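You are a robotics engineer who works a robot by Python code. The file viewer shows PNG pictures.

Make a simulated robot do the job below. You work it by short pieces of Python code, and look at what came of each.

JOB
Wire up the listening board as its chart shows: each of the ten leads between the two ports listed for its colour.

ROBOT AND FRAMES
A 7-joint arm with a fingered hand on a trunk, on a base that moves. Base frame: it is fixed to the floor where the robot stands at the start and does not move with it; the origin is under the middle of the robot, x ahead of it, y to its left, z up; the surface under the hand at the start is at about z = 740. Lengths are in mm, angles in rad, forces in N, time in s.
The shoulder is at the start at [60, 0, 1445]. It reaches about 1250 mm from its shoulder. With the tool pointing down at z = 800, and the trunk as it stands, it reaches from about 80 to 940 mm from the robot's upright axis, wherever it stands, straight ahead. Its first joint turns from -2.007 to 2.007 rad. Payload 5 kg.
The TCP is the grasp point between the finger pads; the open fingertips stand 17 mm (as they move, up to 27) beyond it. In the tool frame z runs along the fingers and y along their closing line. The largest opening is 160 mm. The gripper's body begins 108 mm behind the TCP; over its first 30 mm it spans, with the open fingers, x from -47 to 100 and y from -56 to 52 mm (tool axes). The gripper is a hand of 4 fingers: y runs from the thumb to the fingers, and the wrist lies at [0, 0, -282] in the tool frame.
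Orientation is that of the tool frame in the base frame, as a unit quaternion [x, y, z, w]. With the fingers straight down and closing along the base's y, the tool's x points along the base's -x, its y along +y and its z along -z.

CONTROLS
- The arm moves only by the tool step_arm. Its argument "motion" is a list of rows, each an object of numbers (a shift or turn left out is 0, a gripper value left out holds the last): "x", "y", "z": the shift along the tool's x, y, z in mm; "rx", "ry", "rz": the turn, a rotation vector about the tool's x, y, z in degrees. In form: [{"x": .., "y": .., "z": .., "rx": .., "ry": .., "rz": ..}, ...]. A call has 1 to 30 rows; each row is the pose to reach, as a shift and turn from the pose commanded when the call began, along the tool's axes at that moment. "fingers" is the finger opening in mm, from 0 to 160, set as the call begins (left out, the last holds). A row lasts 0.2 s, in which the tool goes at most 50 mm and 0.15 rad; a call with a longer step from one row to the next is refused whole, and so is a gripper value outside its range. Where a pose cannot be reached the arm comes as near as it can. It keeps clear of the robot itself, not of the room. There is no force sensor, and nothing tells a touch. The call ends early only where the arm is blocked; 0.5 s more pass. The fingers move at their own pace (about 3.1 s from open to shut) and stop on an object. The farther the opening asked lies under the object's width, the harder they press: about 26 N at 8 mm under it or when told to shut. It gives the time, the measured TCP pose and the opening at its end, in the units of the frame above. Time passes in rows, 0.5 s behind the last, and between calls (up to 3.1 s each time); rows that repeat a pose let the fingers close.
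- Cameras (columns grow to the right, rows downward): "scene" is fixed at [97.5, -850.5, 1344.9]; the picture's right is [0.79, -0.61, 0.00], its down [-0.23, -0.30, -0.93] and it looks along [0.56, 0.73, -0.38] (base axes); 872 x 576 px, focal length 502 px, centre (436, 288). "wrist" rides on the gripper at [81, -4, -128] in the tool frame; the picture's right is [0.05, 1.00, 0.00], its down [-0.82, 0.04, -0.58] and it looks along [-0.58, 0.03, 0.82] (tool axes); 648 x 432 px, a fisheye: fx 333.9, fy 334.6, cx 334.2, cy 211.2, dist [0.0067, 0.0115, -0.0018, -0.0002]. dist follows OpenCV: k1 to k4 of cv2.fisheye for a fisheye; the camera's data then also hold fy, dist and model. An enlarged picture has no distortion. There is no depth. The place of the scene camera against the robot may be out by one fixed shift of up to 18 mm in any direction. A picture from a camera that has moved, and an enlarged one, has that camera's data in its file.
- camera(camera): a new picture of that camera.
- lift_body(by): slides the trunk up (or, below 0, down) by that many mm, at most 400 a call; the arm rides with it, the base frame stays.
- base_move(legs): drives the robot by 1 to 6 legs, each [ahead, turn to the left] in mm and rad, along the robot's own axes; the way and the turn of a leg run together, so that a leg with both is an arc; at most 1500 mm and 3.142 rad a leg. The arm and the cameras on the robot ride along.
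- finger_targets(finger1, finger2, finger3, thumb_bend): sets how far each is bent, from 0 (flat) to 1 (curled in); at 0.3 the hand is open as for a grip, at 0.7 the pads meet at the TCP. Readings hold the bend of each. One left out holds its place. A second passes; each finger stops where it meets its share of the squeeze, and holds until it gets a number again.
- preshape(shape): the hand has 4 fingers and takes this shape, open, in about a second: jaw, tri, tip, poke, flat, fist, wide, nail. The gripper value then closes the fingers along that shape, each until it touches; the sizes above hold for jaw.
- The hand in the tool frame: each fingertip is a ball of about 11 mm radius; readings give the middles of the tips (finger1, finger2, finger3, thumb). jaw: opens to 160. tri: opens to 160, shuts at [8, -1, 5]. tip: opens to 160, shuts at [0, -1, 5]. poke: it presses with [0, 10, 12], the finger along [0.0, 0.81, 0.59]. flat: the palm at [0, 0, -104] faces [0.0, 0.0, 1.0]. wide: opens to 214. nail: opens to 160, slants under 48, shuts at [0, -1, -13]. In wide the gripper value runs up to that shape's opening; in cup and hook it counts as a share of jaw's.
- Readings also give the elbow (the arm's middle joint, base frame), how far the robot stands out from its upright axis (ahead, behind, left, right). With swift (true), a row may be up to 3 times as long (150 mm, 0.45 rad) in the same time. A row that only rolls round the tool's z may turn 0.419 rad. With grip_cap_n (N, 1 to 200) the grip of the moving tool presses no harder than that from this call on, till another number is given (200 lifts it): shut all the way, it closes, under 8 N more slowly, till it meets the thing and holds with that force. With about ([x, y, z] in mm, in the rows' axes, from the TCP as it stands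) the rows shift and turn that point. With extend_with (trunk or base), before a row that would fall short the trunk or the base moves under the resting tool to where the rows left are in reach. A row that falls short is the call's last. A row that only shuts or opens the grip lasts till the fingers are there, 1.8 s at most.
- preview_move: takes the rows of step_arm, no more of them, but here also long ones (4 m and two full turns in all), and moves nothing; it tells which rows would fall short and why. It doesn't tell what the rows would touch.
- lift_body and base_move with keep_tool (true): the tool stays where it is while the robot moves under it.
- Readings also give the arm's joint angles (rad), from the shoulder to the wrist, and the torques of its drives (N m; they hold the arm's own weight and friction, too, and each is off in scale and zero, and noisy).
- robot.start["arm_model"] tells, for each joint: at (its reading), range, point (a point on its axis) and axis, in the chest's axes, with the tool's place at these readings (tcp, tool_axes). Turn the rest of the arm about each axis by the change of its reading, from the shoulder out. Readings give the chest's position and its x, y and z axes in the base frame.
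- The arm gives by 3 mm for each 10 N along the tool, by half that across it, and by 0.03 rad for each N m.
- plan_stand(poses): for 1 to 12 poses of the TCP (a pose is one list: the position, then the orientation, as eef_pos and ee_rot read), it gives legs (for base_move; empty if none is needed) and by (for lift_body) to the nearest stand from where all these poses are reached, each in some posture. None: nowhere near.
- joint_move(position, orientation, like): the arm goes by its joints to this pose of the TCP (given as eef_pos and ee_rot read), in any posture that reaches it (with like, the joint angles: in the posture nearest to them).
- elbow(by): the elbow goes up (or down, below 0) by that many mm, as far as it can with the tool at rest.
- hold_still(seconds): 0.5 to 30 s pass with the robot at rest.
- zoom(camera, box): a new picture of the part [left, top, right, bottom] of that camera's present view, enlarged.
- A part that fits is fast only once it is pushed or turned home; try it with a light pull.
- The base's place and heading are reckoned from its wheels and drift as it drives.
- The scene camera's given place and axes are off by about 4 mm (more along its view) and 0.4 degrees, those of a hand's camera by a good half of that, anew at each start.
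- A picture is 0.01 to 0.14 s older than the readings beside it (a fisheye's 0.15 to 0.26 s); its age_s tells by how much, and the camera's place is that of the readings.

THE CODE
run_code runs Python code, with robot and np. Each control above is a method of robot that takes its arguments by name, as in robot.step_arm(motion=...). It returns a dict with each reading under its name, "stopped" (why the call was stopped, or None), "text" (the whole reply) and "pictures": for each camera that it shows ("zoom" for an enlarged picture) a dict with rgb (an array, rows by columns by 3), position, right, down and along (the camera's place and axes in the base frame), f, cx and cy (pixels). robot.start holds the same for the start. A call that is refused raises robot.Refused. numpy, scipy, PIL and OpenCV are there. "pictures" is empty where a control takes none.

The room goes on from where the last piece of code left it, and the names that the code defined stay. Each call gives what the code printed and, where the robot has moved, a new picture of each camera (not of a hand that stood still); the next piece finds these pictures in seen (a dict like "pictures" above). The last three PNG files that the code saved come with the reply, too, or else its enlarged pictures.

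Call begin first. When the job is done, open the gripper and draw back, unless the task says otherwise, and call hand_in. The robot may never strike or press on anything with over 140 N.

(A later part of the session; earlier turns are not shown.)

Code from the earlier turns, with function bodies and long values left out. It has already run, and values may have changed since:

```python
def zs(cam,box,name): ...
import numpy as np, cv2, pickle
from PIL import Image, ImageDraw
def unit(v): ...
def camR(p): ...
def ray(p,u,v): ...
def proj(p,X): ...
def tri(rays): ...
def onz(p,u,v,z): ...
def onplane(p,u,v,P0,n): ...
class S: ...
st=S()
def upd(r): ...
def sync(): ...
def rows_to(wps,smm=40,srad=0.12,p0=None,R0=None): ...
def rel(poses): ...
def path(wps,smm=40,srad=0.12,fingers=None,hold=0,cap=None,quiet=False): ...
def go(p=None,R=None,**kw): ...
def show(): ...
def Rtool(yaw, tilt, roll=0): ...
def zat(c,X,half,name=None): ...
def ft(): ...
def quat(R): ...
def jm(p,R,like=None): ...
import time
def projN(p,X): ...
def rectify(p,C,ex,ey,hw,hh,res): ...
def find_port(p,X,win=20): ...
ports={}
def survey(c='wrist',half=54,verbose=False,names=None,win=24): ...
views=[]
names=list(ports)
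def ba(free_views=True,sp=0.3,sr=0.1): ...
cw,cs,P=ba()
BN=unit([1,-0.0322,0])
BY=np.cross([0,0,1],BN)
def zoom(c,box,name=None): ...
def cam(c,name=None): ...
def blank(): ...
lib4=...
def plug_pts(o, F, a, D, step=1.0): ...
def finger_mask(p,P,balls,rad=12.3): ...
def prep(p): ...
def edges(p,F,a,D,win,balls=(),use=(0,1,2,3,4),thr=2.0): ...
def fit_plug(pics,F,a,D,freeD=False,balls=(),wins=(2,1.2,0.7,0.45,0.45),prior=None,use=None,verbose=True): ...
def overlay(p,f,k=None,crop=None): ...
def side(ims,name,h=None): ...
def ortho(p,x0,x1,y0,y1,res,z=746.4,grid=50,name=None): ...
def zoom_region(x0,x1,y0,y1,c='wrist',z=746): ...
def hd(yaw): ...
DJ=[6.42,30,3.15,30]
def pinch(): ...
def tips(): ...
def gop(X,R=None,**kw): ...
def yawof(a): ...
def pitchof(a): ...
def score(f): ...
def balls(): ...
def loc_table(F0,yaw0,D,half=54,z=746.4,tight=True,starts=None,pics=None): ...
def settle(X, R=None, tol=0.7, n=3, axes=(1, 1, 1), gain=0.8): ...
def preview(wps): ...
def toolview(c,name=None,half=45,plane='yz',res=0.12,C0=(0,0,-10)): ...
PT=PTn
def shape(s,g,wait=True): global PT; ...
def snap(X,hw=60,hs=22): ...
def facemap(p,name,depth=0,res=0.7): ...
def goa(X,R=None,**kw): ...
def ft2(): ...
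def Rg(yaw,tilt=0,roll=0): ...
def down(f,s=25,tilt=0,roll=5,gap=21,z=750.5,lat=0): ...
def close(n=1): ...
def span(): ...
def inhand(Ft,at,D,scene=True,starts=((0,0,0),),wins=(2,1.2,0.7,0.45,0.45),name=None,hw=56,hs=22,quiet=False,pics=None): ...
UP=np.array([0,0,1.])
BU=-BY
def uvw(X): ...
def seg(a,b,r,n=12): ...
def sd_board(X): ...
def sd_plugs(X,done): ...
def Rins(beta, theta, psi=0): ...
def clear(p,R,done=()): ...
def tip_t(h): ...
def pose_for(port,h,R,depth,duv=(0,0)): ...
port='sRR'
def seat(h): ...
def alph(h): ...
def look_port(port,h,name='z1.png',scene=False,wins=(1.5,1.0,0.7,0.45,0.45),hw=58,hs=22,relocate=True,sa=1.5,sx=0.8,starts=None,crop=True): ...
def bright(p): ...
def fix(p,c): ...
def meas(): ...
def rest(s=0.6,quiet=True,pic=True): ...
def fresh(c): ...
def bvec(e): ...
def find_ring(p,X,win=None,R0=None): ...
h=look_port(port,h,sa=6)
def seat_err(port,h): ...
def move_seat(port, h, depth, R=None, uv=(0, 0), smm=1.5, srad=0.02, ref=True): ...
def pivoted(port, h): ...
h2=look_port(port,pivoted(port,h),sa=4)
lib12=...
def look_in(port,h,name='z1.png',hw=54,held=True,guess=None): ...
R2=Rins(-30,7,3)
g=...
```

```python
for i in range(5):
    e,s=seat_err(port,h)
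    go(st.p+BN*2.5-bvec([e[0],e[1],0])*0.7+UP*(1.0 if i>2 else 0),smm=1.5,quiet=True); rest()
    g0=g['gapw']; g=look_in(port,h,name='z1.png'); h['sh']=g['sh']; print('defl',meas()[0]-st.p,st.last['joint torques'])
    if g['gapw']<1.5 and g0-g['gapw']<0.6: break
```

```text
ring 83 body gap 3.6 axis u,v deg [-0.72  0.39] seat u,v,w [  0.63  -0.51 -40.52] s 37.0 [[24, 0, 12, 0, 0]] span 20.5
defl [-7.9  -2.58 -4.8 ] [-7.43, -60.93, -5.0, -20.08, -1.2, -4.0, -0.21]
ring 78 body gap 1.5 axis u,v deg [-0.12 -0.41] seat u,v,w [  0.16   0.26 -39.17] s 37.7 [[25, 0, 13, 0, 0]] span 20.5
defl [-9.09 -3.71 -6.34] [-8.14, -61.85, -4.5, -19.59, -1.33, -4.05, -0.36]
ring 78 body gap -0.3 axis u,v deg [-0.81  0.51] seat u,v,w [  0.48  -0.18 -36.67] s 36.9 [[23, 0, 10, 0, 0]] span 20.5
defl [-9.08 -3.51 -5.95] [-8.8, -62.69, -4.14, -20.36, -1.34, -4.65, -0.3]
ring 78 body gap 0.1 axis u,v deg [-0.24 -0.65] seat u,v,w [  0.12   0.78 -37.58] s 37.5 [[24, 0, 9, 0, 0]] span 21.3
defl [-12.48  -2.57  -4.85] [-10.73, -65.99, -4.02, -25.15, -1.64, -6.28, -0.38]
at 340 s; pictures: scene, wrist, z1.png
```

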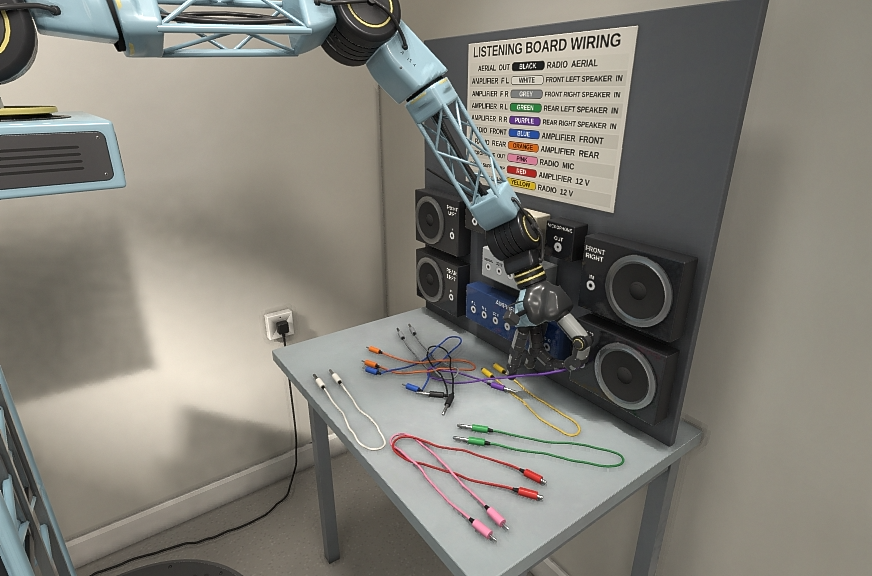

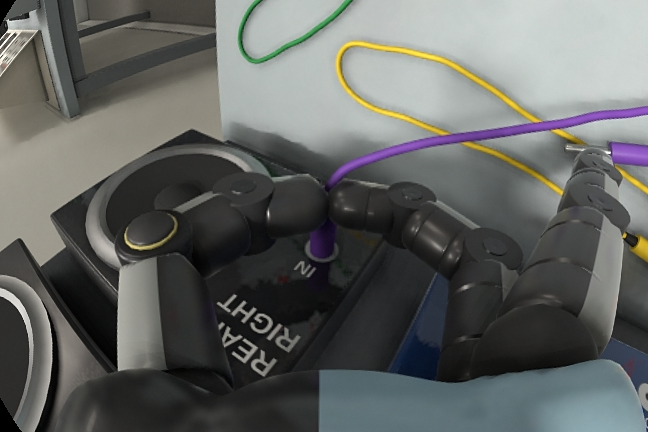

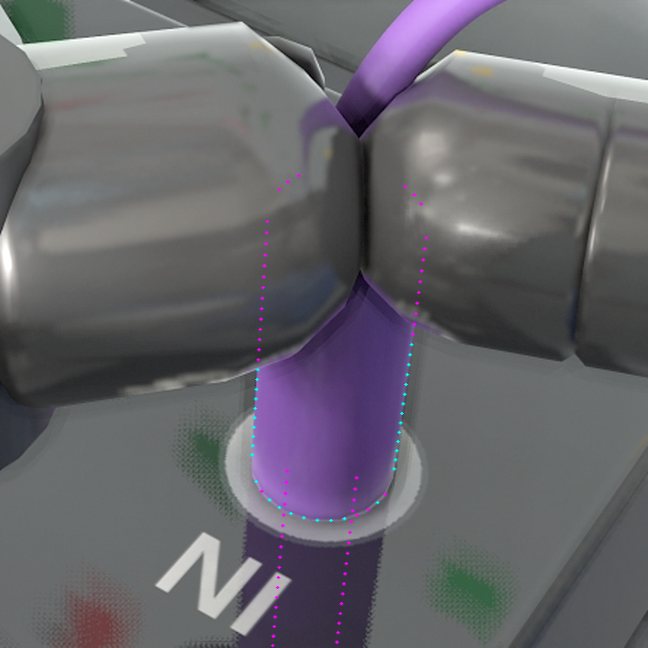

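```python
pm,Rm_=meas(); go(pm+[0,0,0.5],smm=4,quiet=True); rest(); print(st.last['joint torques'],meas()[0]-st.p)
go(st.p-BN*3.5,smm=2,quiet=True); rest(); print('pull',st.last['joint torques'],meas()[0]-st.p); g=look_in(port,h,name=None,guess=0)
go(st.p+BN*3.5,smm=2,quiet=True)
go(fingers=20,hold=2,quiet=True); ft()
go(st.p-st.R[:,2]*30-BN*12,smm=10,quiet=True); rest()
g=look_in(port,h,name='z1.png',held=False,guess=0)
go(st.p-BN*70+UP*70,smm=30); rest(); cam('scene'); zat('scene',ports[port]-BN*20,25,'z2.png')
```

```text
[-1.18, -49.31, -5.96, -6.79, -0.58, 0.62, -0.3] [ 1.46 -1.49 -2.55]
pull [0.46, -45.73, -5.18, -1.99, -0.23, 2.52, -0.26] [ 3.23 -0.5  -1.83]
ring 77 body gap 0.0 axis u,v deg [ 0.34 -0.01] seat u,v,w [ -0.48   0.04 -37.9 ] s 37.9 [[23, 0, 12, 0, 0]] span 20.6
nail 20.5 [0.01, 0.7, 0.03, 0.55] [[30.0, 125.0, -15.0], [-0.2, 20.3, -12.9], [-30.0, 122.1, -12.2], [0.7, -22.9, -14.9]]
ring 82 body gap 0.2 axis u,v deg [ 1.93 -2.19] seat u,v,w [-14.42  25.74 -53.67] s 54.9 [[48, 0, 12, 6, 0]] span 43.2
t 347.5 pos [ 725.7 -320.6  936.2] err [ 1.39 -0.06 -1.76] rot err deg [ 0.07 -0.17  0.23] gap 20.4 q [-0.08, 1.19, -0.473, 1.696, -0.518, 0.155, -1.192]
at 348 s; pictures: scene, wrist, z1.png, z2.png
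```

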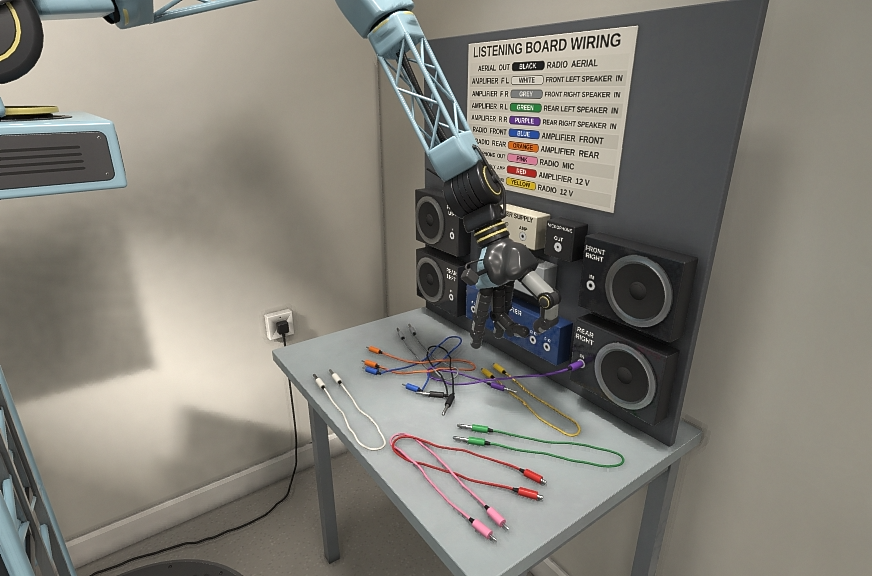

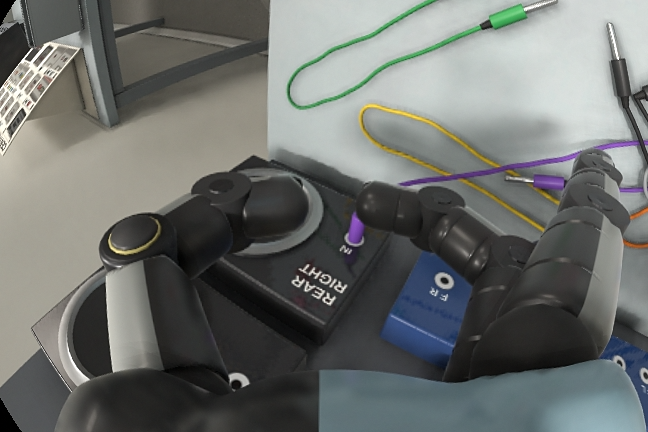

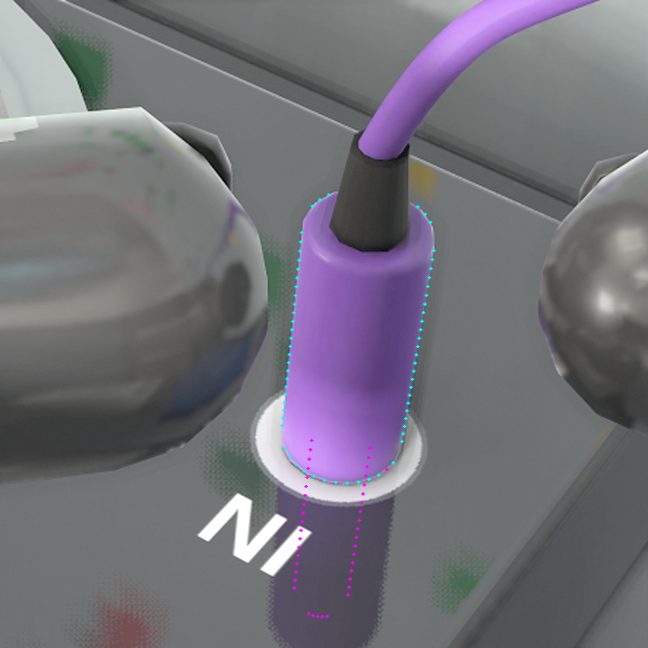

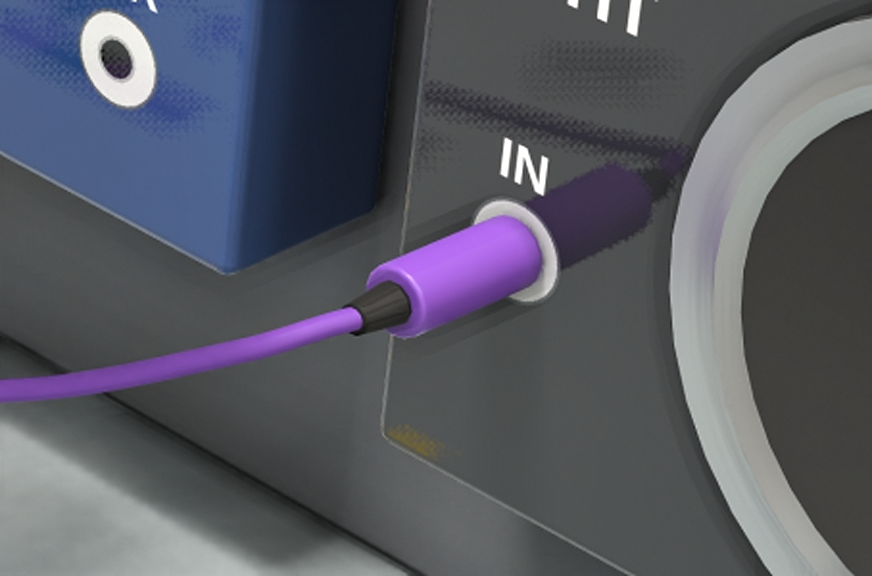

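```python
done=['sRR']
def survey(c='wrist',half=54,win=16):
    b=fresh(c); obs={}; zl=[]
    for n,X in ports.items():
        if n in done: continue
        u,v=proj(b,X); H,W=b['rgb'].shape[:2]
        if not(60<u<W-60 and 25<v<H-80): continue
        z=None
        for zz in zl:
            cs_=projN(zz,[X+BY*a+[0,0,b_] for a in(-12,12) for b_ in(-12,12)]); h_,w_=zz['rgb'].shape[:2]
            if cs_.min()>0 and cs_[:,0].max()<w_ and cs_[:,1].max()<h_: z=zz;break
        if z is None: z=zat(c,X,half); zl.append(z)
        d=find_port(z,X,win)
        if d is None: continue
        rg=find_ring(z,X)
        obs[n]=dict(dc=unit([(d['uv'][0]-z['cx'])/z['f'],(d['uv'][1]-z['cy'])/z['f'],1]),dia=d['dia'],P=d['P'],ring=rg and rg['dia'])
    p,R=meas()
    views.append(dict(c=c,obs=obs,pos=b['raw'][0],R=b['raw'][1],p=p,Rt=R,pc=st.p.copy(),Rc=st.R.copy()))
    print(c,len(obs),np.mean([uvw(o['P'])-uvw(ports[n]) for n,o in obs.items()],0),[o['ring'] and round(o['ring'],2) for o in obs.values()])
go(fingers=110,quiet=True)
for X,R in [([690,-200,1040],Rg(0,-18,-25)),([690,-130,980],Rg(0,-18,0)),([690,-60,1060],Rg(0,-18,25)),([730,-130,1130],Rg(0,-10,0))]:
    gop(X,R,quiet=True); rest(0.8); survey()
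cw0,cs0,Pold=cw.copy(),cs.copy(),np.array([ports[n] for n in names])
cw,cs,P=ba(sp=0.5,sr=0.1); print((P-Pold).mean(0),(P-Pold).std(0))
blank()
```

```text
wrist 4 [-2.22  2.01 -0.  ] [np.float64(17.56), np.float64(17.71), np.float64(17.75), np.float64(17.74)]
wrist 7 [ 0.31  0.83 -0.  ] [np.float64(17.82), np.float64(17.72), np.float64(17.93), np.float64(17.74), np.float64(17.86), np.float64(17.89), np.float64(17.89)]
wrist 6 [ 1.53  4.23 -0.  ] [np.float64(17.73), np.float64(17.62), np.float64(17.8), np.float64(17.61), np.float64(17.68), np.float64(17.75)]
wrist 15 [-0.36  2.24 -0.  ] [np.float64(17.76), np.float64(17.59), np.float64(17.83), np.float64(17.59), np.float64(17.7), np.float64(17.74), np.float64(17.7), np.float64(17.7), np.float64(17.7), np.float64(17.68), np.float64(17.69), np.float64(17.61), np.float64(17.77), np.float64(17.75), np.float64(17.75)]
cw [ 0.56  1.31 -3.48 -0.12  0.17  0.21] cs [-3.99  1.08 -1.75  0.54  0.15  0.07]
[[-0.28  0.61  0.16  0.13  0.03  0.02]
 [-0.41  0.25 -0.15  0.03  0.   -0.08]
 [-0.69  0.24  0.03  0.09  0.01 -0.02]
 [ 0.56  0.09 -0.32 -0.07 -0.01  0.06]
 [-0.31 -0.02  0.66  0.02  0.    0.04]
 [ 0.58 -0.33 -0.56 -0.08  0.    0.01]
 [ 0.11 -0.29  0.08 -0.04 -0.04 -0.06]
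 [ 0.74 -1.29  0.1  -0.    0.07 -0.04]
 [-0.25 -0.19  0.57 -0.13 -0.   -0.02]
 [ 1.2   0.15 -0.47 -0.01 -0.04  0.15]
 [-0.21  0.35 -0.66 -0.01  0.04  0.04]
 [-0.08 -0.17  0.66  0.04  0.03 -0.02]]
[0.06 0.03 0.04 0.02 0.03 0.03 0.02 0.03 0.03 0.07 0.   0.03 0.02]
[0.04 0.06 0.01 0.03 0.03 0.03 0.01 0.04 0.02 0.07 0.02 0.01 0.03 0.01 0.04 0.04 0.   0.05]
[0.04 0.03 0.03 0.01 0.04 0.02 0.03 0.01 0.03 0.02 0.   0.03]
[0.03 0.02 0.02 0.   0.03]
[0.06 0.02 0.02 0.04 0.05 0.05 0.02 0.01]
[0.05 0.04 0.03 0.03 0.03]
[0.02 0.03 0.06 0.05 0.07 0.05 0.02 0.03 0.04 0.   0.01 0.05 0.01 0.05 0.02 0.03 0.02 0.  ]
[0.12 0.08 0.03 0.02 0.02 0.03 0.07 0.04 0.04 0.02 0.05 0.01 0.04 0.01 0.02 0.05]
[0.01 0.04 0.02 0.03 0.02 0.01 0.01 0.03 0.05 0.02 0.02 0.   0.03 0.01 0.04 0.04 0.05 0.08 0.02 0.13]
[0.05 0.01 0.   0.08]
[0.01 0.   0.06 0.03 0.06 0.06 0.03]
[0.03 0.02 0.01 0.02 0.03 0.03]
[0.02 0.02 0.02 0.03 0.02 0.01 0.05 0.02 0.04 0.01 0.02 0.05 0.03 0.05 0.02]
[ 0.54  0.19 -0.1 ] [0.08 0.21 0.15]
at 362 s; pictures: scene, wrist
```

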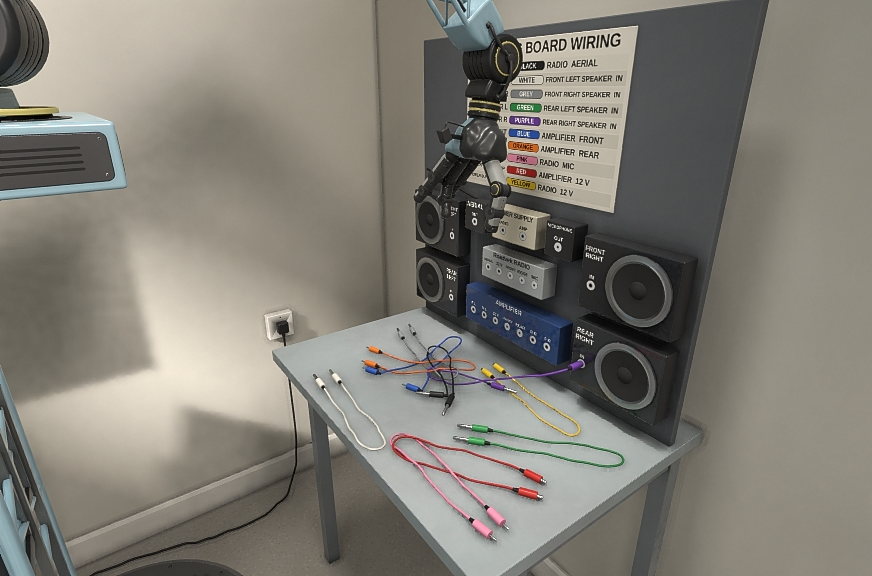

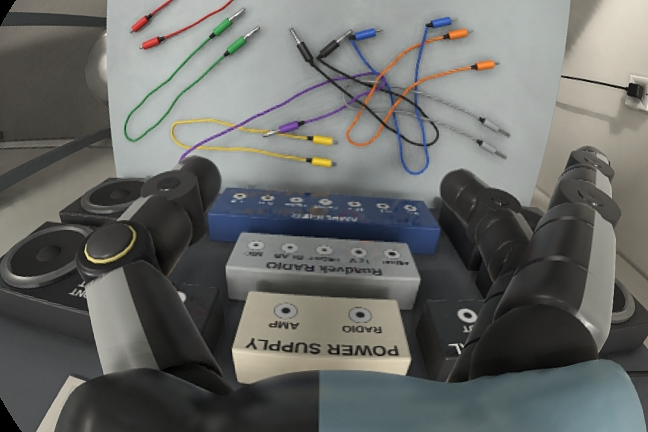

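```python
for n,p in zip(names,P): ports[n]=p.copy()
P0=ports['aFRONT'].copy(); RINGD=17.62
pickle.dump(dict(ports=ports,cw=cw,cs=cs,views=views),open('cal.pk','wb'))
def overview(x0,x1,y0,y1,name='z1.png',hgt=1000,res=0.45,move=True,tilt=8):
    if move:
        xc=min((x0+x1)/2+95,765); gop([xc,(y0+y1)/2,hgt],Rg(0,tilt,0),fingers=150,quiet=True); rest(0.8)
    z=zoom_region(x0,x1,y0,y1); ortho(z,x0,x1,y0,y1,res,name=name); return z
oz=overview(520,880,-220,230)
oz2=overview(620,800,-90,130,'z2.png',move=False,res=0.22)
```

```text
at 364 s; pictures: scene, wrist, z1.png, z2.png
```

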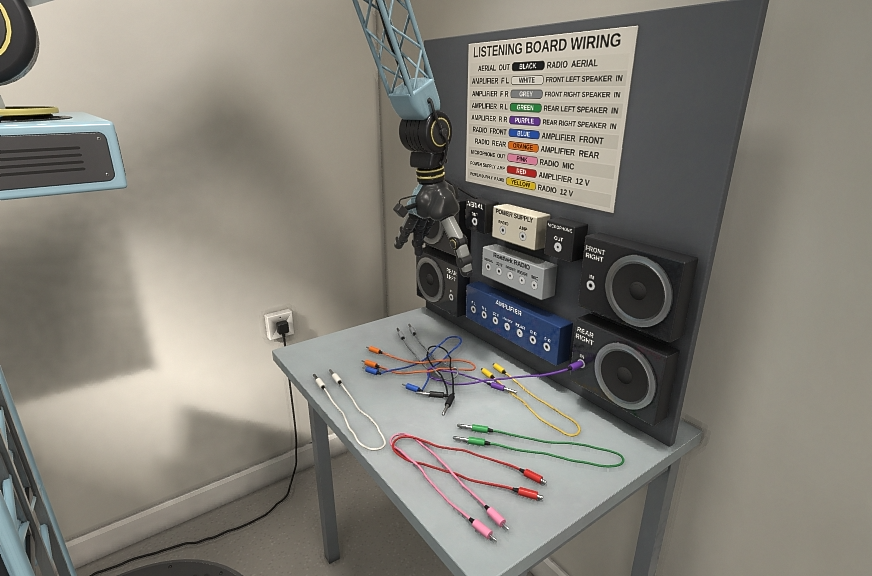

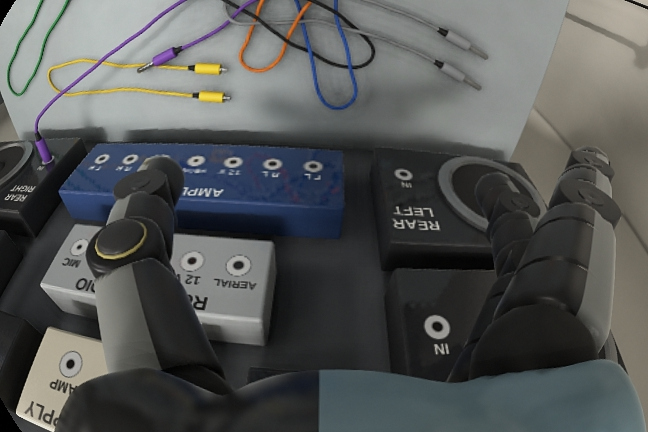

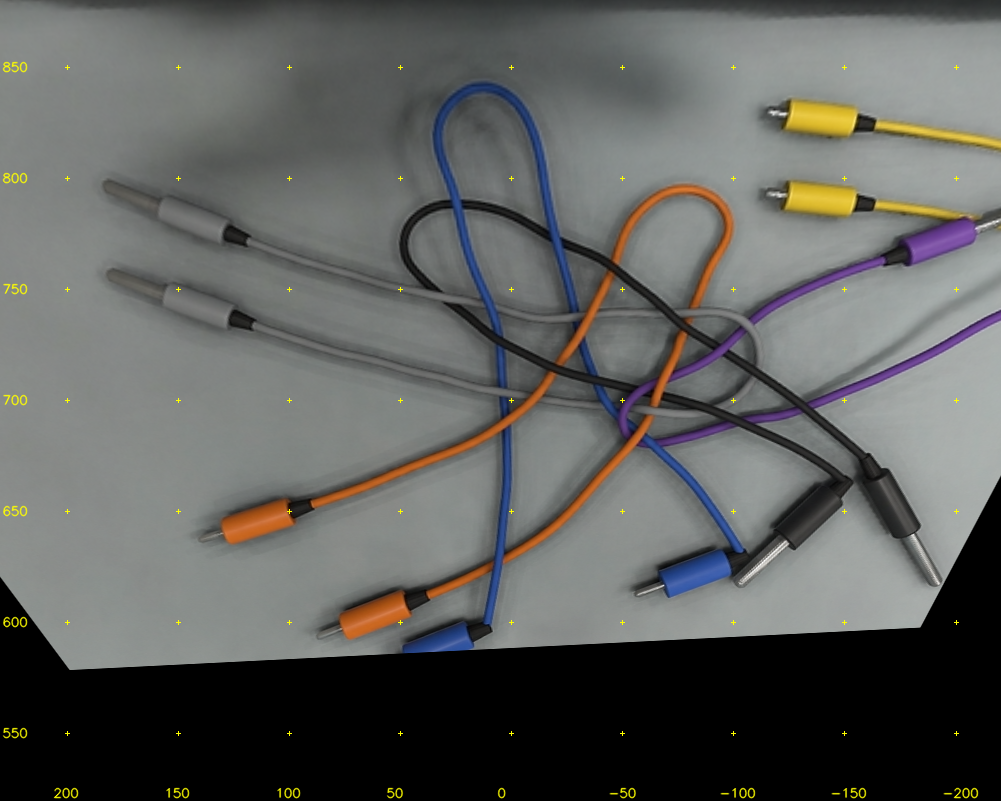

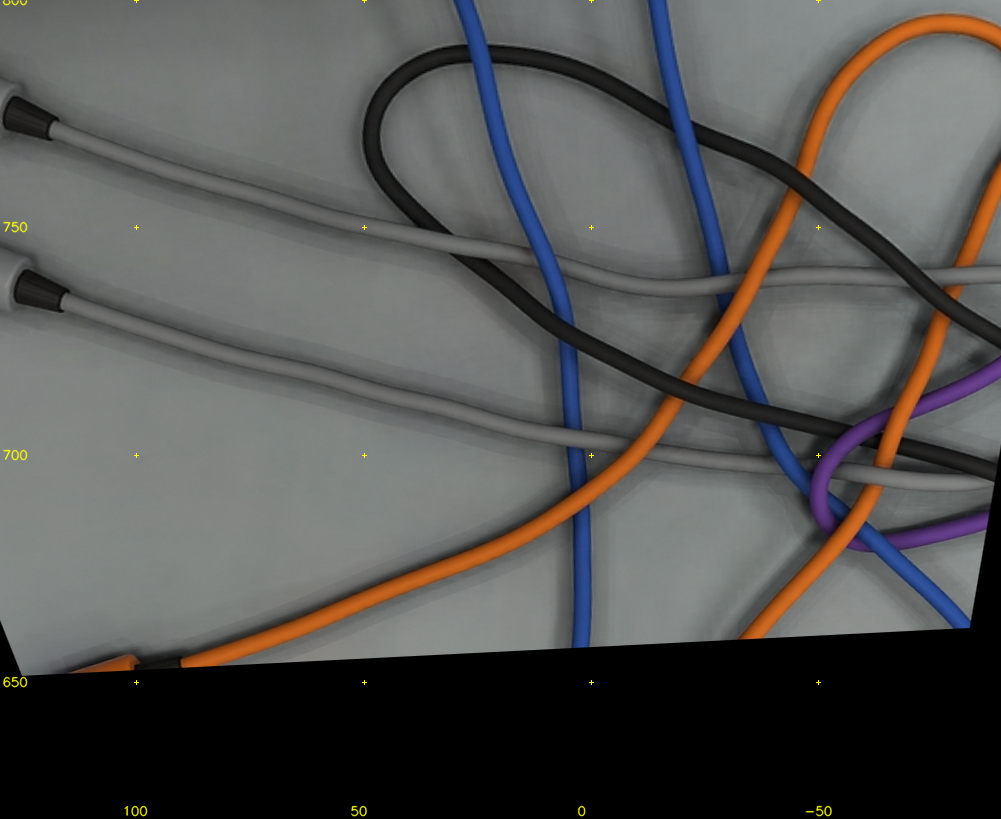

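```python
def hover(F0,yaw0,s=30,hgt=792,roll=5,gap=24,via=None):
    X=np.array([F0[0],F0[1],hgt])-hd(yaw0)*s
    turn_to(yaw0,[X[0],X[1],max(pinch()[2],hgt+60)] if via is None else via,gap)
    gop(X,Rg(yaw0,0,roll),quiet=True,smm=35); rest(0.7); print('q',st.last['joint angles'])
def cur_yaw():
    q=st.last['joint angles']; y=np.degrees(np.arctan2(-st.R[1,0],-st.R[0,0]))
    p=st.p; yq=np.degrees(-1.571-np.arctan2(-p[1],p[0]-60)-(q[6]+q[4]))
    return y+360*np.round((yq-y)/360)
def turn_to(yaw,X,gap=None,smm=35,srad=0.13,roll=0):
    y0=cur_yaw(); n=max(1,int(np.ceil(abs(yaw-y0)/60))); X0=st.p+st.R@PT; w=[]
    for i in range(1,n+1):
        R=Rg(y0+(yaw-y0)*i/n,0,roll); w.append((X0+(np.array(X)-X0)*i/n-R@PT,R))
    return path(w,smm=smm,srad=srad,fingers=gap,quiet=True)
def loc_table(F0,yaw0,D,half=54,z=746.4,tight=True,starts=None,pics=None,name='z1.png'):
    F0=np.array([F0[0],F0[1],z]); a0=hd(yaw0); n0=np.cross([0,0,1],a0)
    if pics is None:
        fresh('wrist'); pics=[zat('wrist',F0-a0*8,half)]
    pr=(lambda F,a:[(F[2]-z)/0.05,a[2]/0.003]) if tight else (lambda F,a:[(F[2]-z)/3,a[2]/0.1])
    best=None
    for da,dn in (starts or [(0,0),(2.5,0),(-2.5,0),(0,2.5),(0,-2.5),(2.5,2.5),(-2.5,-2.5),(2.5,-2.5),(-2.5,2.5)]):
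        f=fit_plug(pics,F0+a0*da+n0*dn,a0,D,prior=pr,wins=(2.5,1.5,1.0,0.6,0.45),balls=balls(),verbose=False)
        if best is None or score(f)>score(best): best=f
    f=best; f['yaw']=yaw0+(yawof(f['a'])-yaw0+180)%360-180
    print('plug F',f['F'],'yaw %.1f pitch %.1f'%(f['yaw'],pitchof(f['a'])),f['inl'])
    f['pics']=pics; f['ov']=overlay(bright(pics[0]),f,0)
    if name: Image.fromarray(f['ov'][::1,::1]).resize((432,432)).save(name)
    return f
print(cur_yaw())
gop([680,-100,950],Rg(0,0,0),fingers=40,quiet=True)
hover([641,-177],-117,s=-5,gap=30)
f=loc_table([641,-177],-117,DJ)
```

```text
3.201717065749983e-15
q [0.274, 1.292, -0.03, 1.742, 0.614, 0.028, -0.426]
plug F [ 642.25 -179.75  746.4 ] yaw -118.8 pitch 0.0 [[8, 5, 5, 4, 0]]
at 371 s; pictures: scene, wrist, z1.png
```

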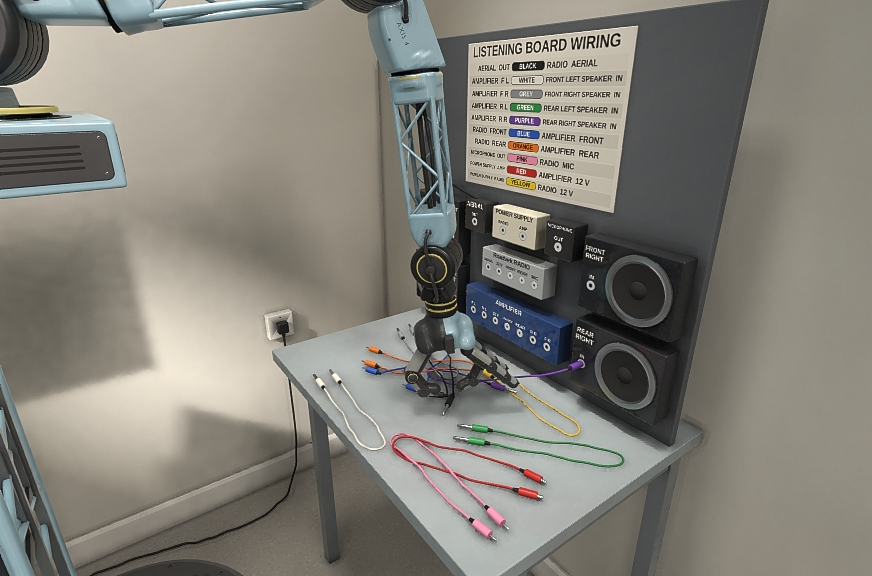

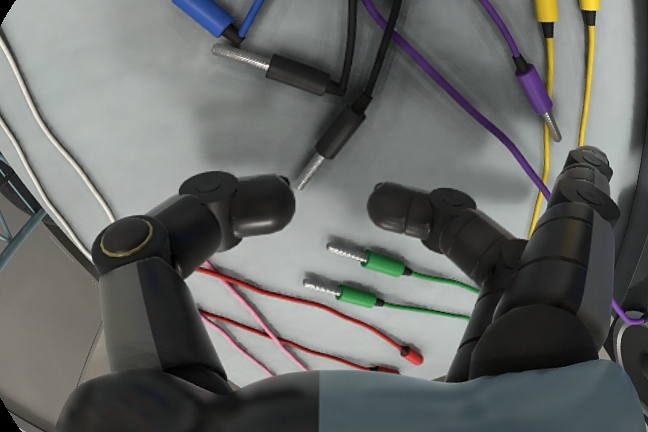

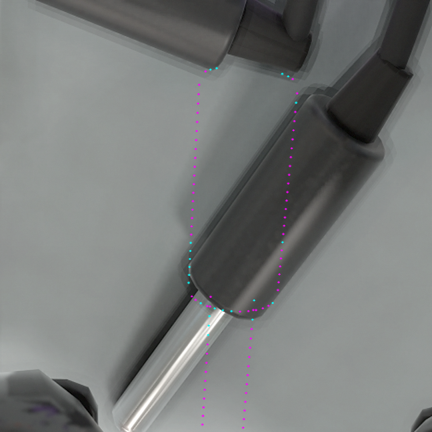

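```python
def px2(rear,front,p=None,z=746.4,near=None):
    p=p or st.pics['wrist']; A=onz(p,*rear,z); B=onz(p,*front,z); y=yawof(B-A)
    near=cur_yaw() if near is None else near
    return B,near+(y-near+180)%360-180
def two(rear,front,lo=-270):
    A=np.array(rear,float);B=np.array(front,float); y=yawof(B-A); return np.r_[B,746.4],(y-lo)%360+lo
def down(f,s=37,tilt=0,roll=6,gap=18,z=750.5,lat=0,dyaw=0):
    a=unit([f['a'][0],f['a'][1],0]); X=f['F']-s*a+lat*np.cross([0,0,1],a); R=Rg(yawof(a)+dyaw,tilt,roll)
    X[2]=max(pinch()[2],z+25); gop(X,R,fingers=gap,smm=30,quiet=True)
    X[2]=z+9; gop(X,R,smm=12,quiet=True); rest(0.5)
    e=X-pinch(); e[2]=0
    go(st.p+0.7*e-[0,0,9],smm=4,quiet=True); rest(0.5); X[2]=z; e=pinch()-X
    print('down err along %.1f left %.1f z %.1f'%(e@a,e@np.cross([0,0,1],a),e[2]),'tips z',tips()[:,2],'gap',st.last['finger_gap'])
    return X
F0,y0=px2((355,112),(325,153)); print(F0,y0)
f=loc_table(F0,y0,DJ)
down(f,s=-10,roll=8,gap=18); close(2)
go(st.p+[0,0,40],smm=8,quiet=True); rest(); print(span())
```

```text
[ 641.43 -179.53  746.4 ] -148.48953087763843
plug F [ 640.94 -179.32  746.39] yaw -149.8 pitch -0.1 [[48, 29, 9, 3, 3]]
down err along 0.3 left 0.0 z 1.0 tips z [768.38 754.18 770.85 752.04] gap 18.2
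closed gap 7.3 span 28.5 [  0.   17.1 -11.8] [ -0.2 -11.4 -15.4]
28.5
at 381 s; pictures: scene, wrist, z1.png
```

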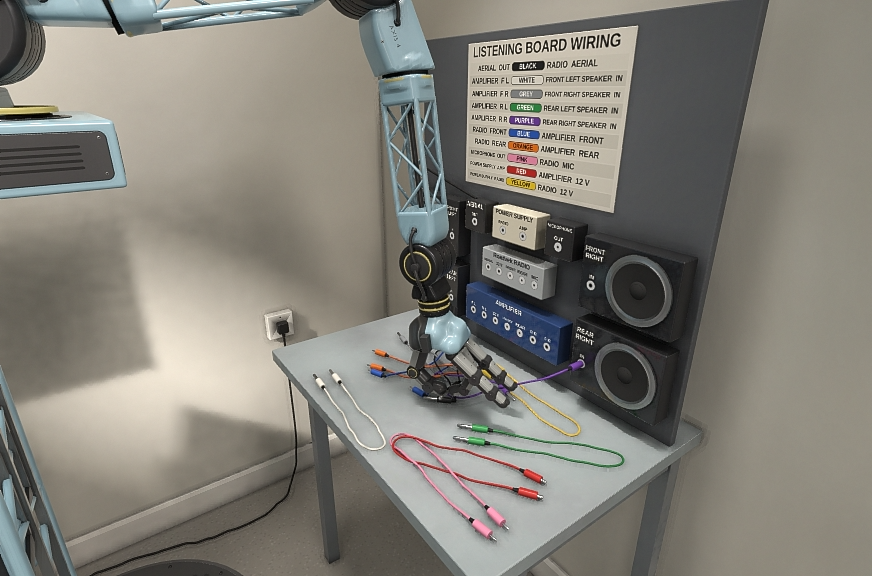

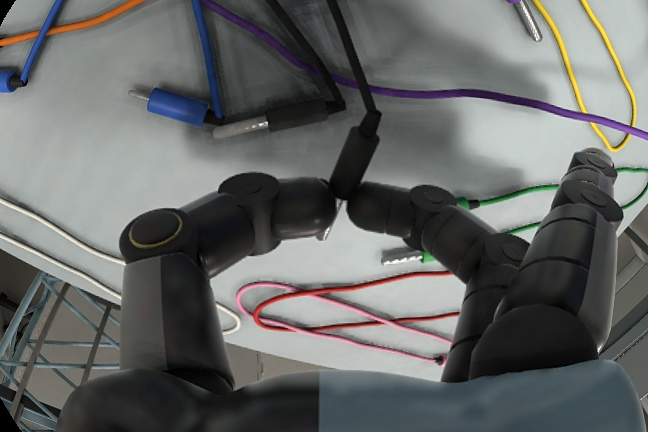

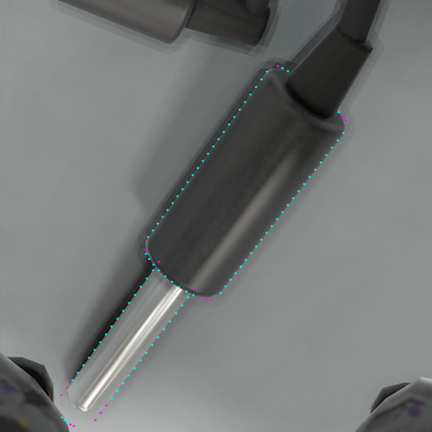

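```python
rest(1.5); print(span())
a_,b_=snap(pinch()-[0,0,5],hw=60,hs=20)
side([bright(a_)['rgb'],bright(b_)['rgb']],'z1.png',h=480)
```

```text
28.5
at 383 s; pictures: scene, wrist, z1.png
```

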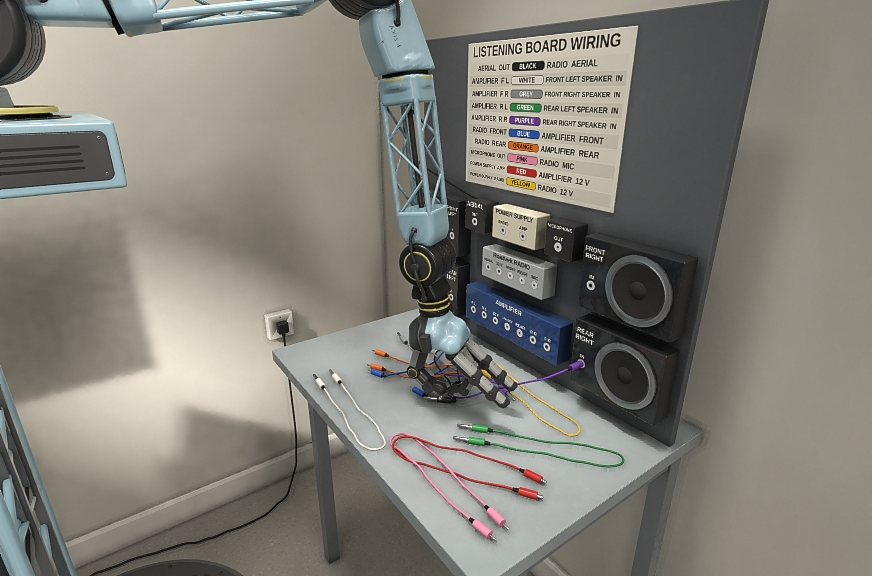

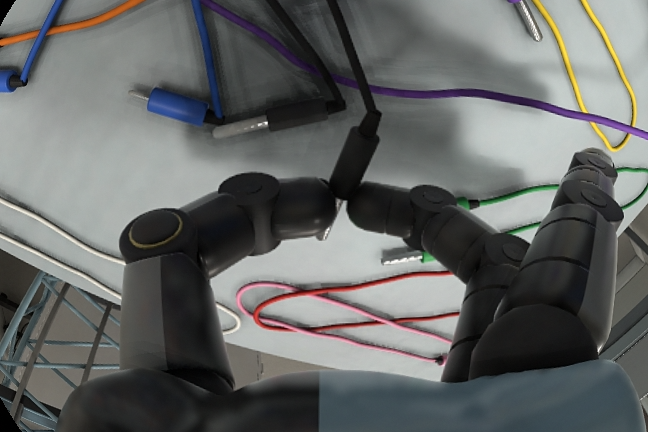

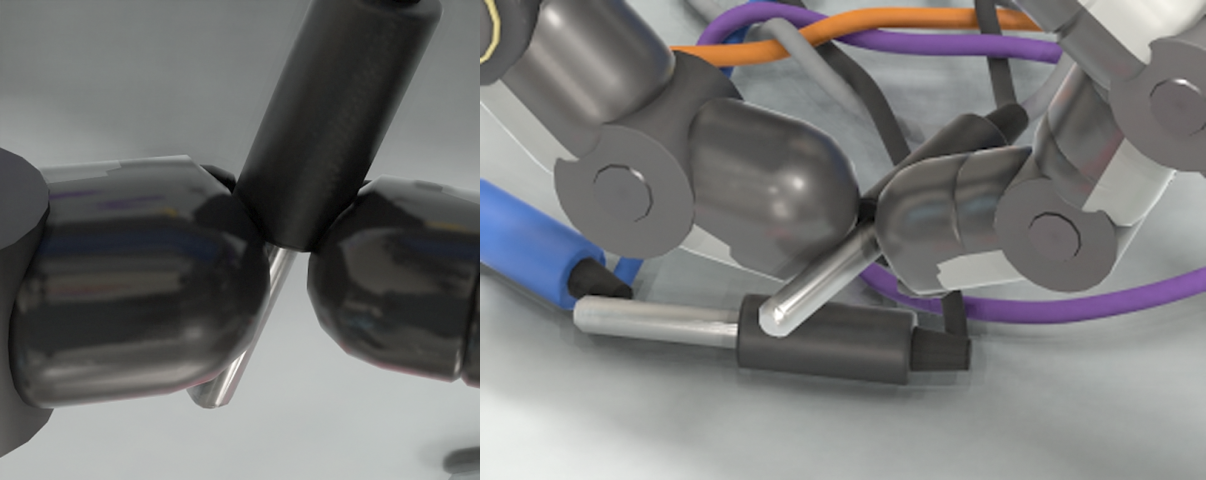

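```python
def put(X,yaw=None,roll=5,gap=26,z=752.5,up=45):
    yaw=cur_yaw() if yaw is None else yaw
    gop([X[0],X[1],z+18],Rg(yaw,0,roll),smm=15,srad=0.1,quiet=True); gop([X[0],X[1],z],smm=5,quiet=True)
    go(fingers=gap,quiet=True); go(st.p+[0,0,up],smm=15,quiet=True); rest(0.6)
put([612,-200])
f=loc_table(*px2((358,112),(335,160)),DJ)
```

```text
plug F [ 616.09 -203.25  740.59] yaw -166.9 pitch -1.0 [[44, 30, 12, 1, 5]]
at 388 s; pictures: scene, wrist, z1.png
```

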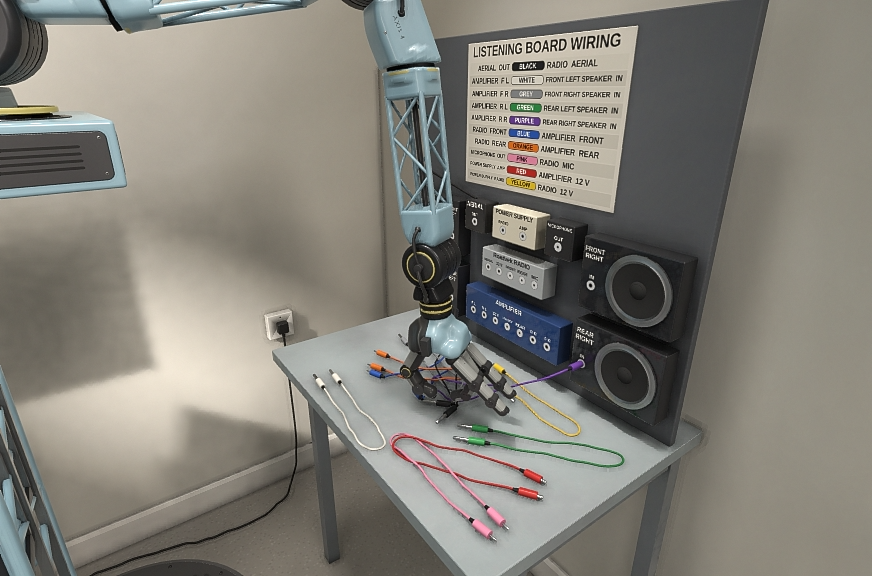

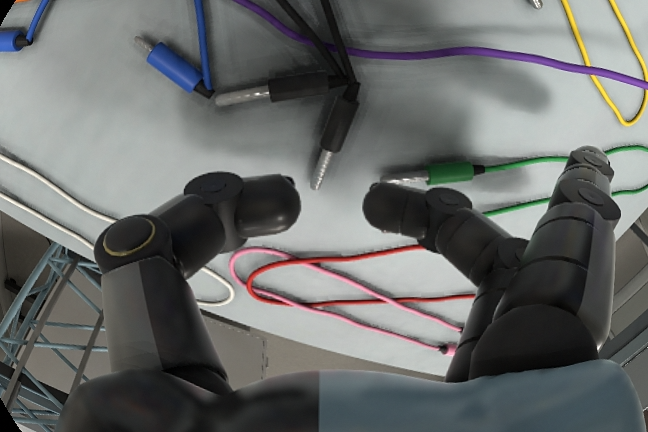

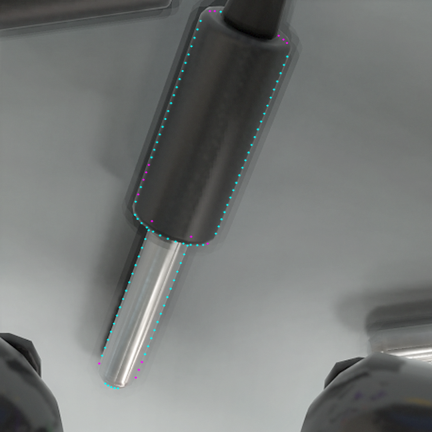

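```python
lib4=lib4.replace("r=((projN(p,P)-e['q'])*e['n']).sum(1)/e['sc']/0.1*e['w']; out.append(r[e['ok']])","r=(((projN(p,P)-e['q'])*e['n']).sum(1)/e['sc']/0.1*e['w'])[e['ok']]; c=max(1.0,win*1.5); out.append(np.sign(r)*c*np.sqrt(np.log1p((r/c)**2)))")
lib4=lib4.replace("least_squares(res,np.zeros(9 if freeD else 5),loss='cauchy',f_scale=max(1.0,win*1.5))","least_squares(res,np.zeros(9 if freeD else 5),max_nfev=25,ftol=1e-5,xtol=1e-5)")
open('lib4.py','w').write(lib4); exec(lib4)
t0=time.time(); f=loc_table(*px2((347,98),(333,150)),DJ,pics=f['pics']); print(time.time()-t0)
down(f,s=13,roll=6,gap=21); close(2)
go(st.p+[0,0,40],smm=8,quiet=True); rest(); print(span())
if 25<span()<29:
    gop([660,-110,930],smm=15,quiet=True); rest(1)
cam('scene'); zoom('scene',[300,260,600,460],'z2.png')
```

```text
plug F [ 618.1  -201.35  746.38] yaw -166.8 pitch 0.0 [[48, 27, 11, 0, 0]]
5.235509395599365
down err along 1.5 left 0.2 z 1.2 tips z [767.84 753.56 765.9  752.67] gap 20.4
closed gap 5.0 span 26.7 [  0.4  11.3 -11.6] [  0.1 -15.4 -14.5]
26.7
at 401 s; pictures: scene, wrist, z1.png, z2.png
```

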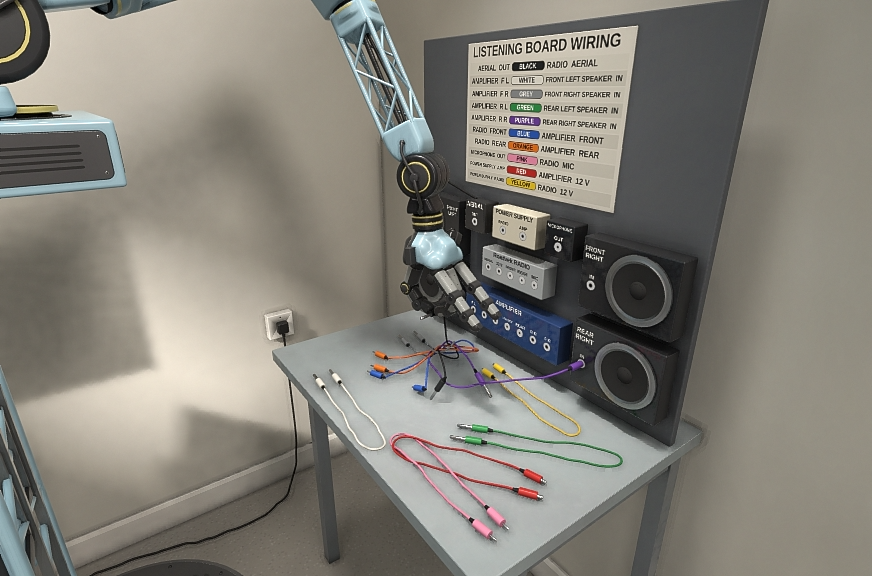

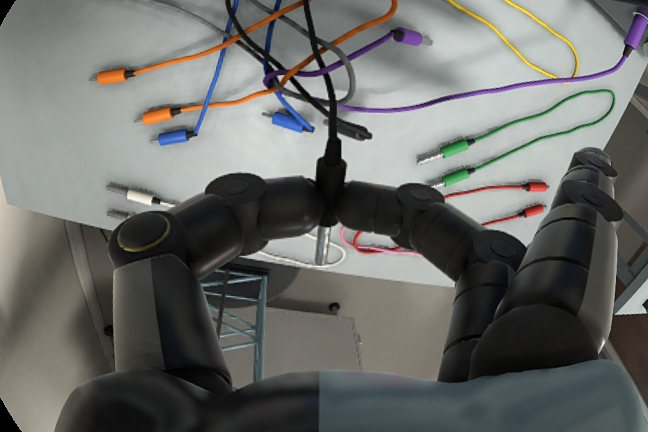

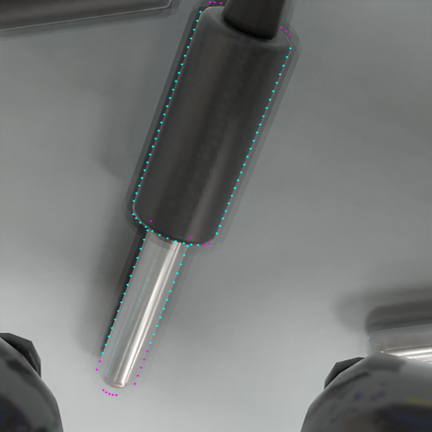

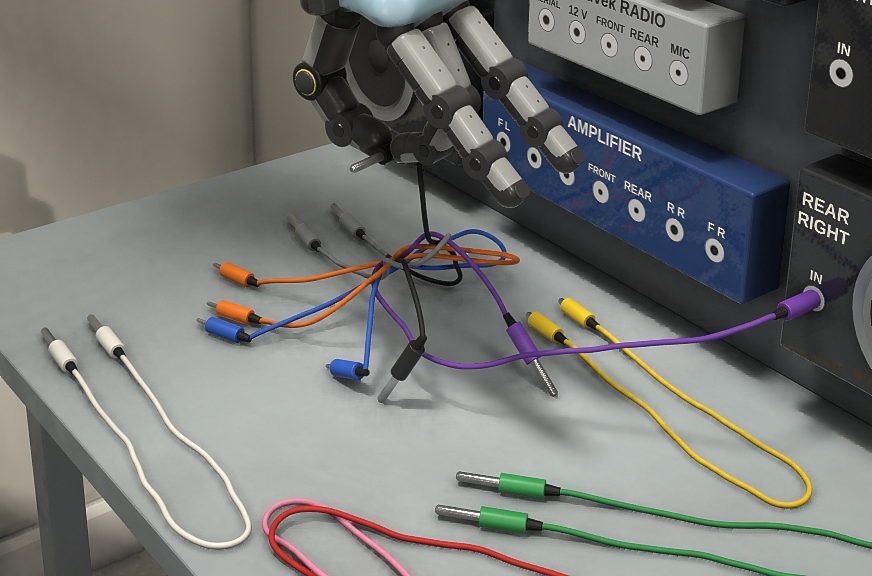

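```python
print('wall socket',tri([ray(fix(robot.start['pictures']['scene'],'scene'),279,324),ray(robot.start['pictures']['wrist'],593,72)]))
def sceneshot(name='z1.png',box=(260,230,620,470)):
    zoom('scene',box,name)
turn_to(-130,[690,10,930],smm=15); rest(0.8,pic=False); sceneshot('z1.png')
turn_to(-110,[710,130,950],smm=15); rest(0.8,pic=False); sceneshot('z2.png'); print(span())
```

```text
wall socket (array([597.71, 653.99, 627.03]), [2.414906221918034, 2.4149062219182236])
26.7
at 409 s; pictures: scene, wrist, z1.png, z2.png
```

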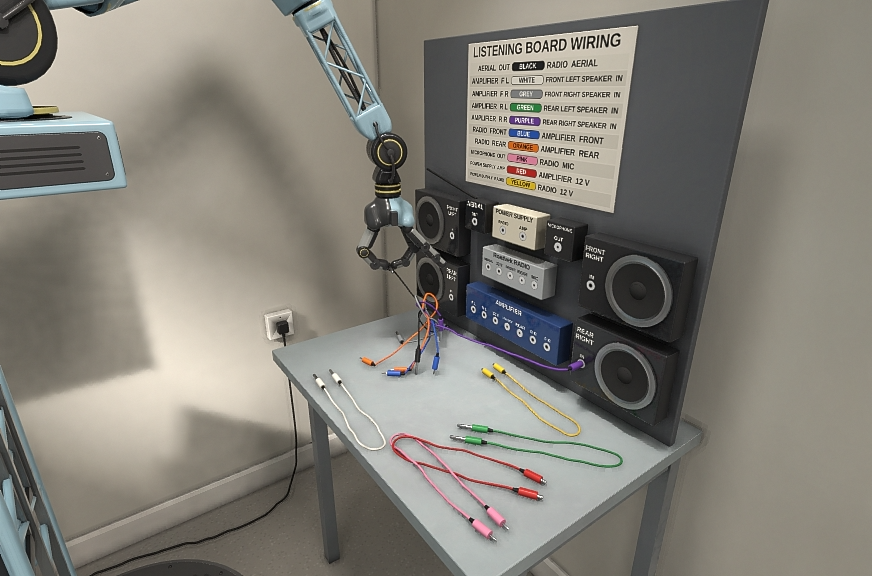

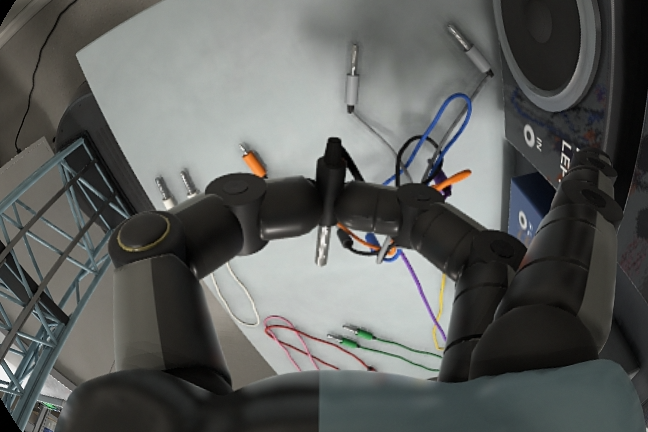

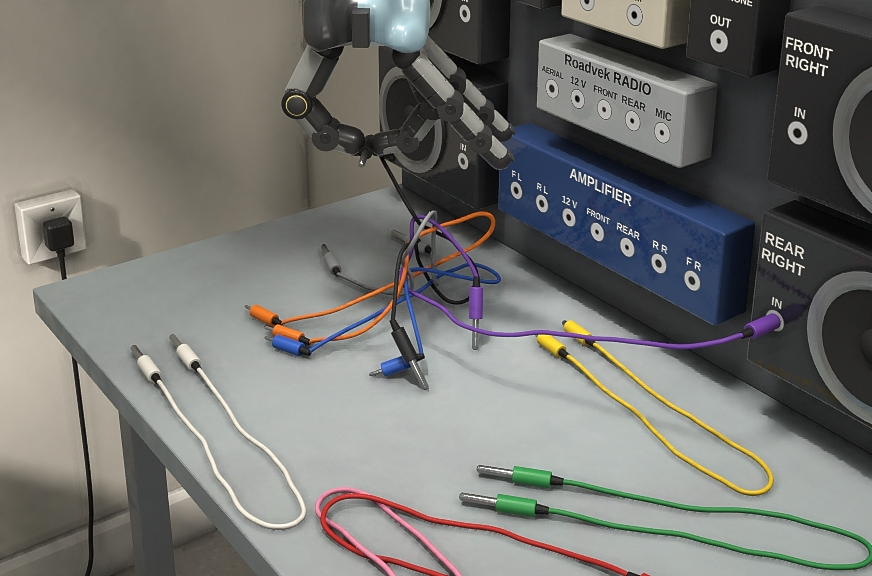

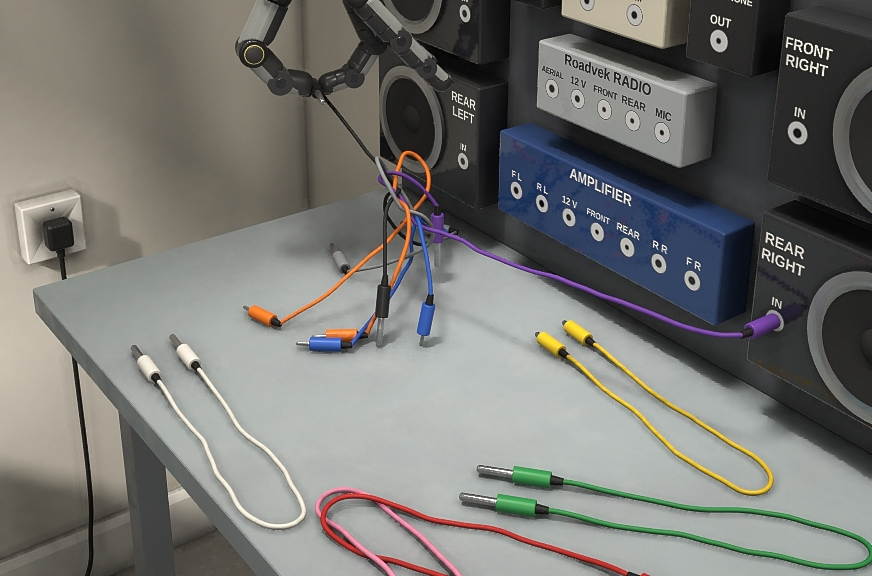

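```python
rest(0.5); cam('scene'); zoom('scene',[375,275,470,385],'z1.png')
zoom('wrist',[320,60,520,280],'z2.png')
```

```text
at 410 s; pictures: scene, wrist, z1.png, z2.png
```

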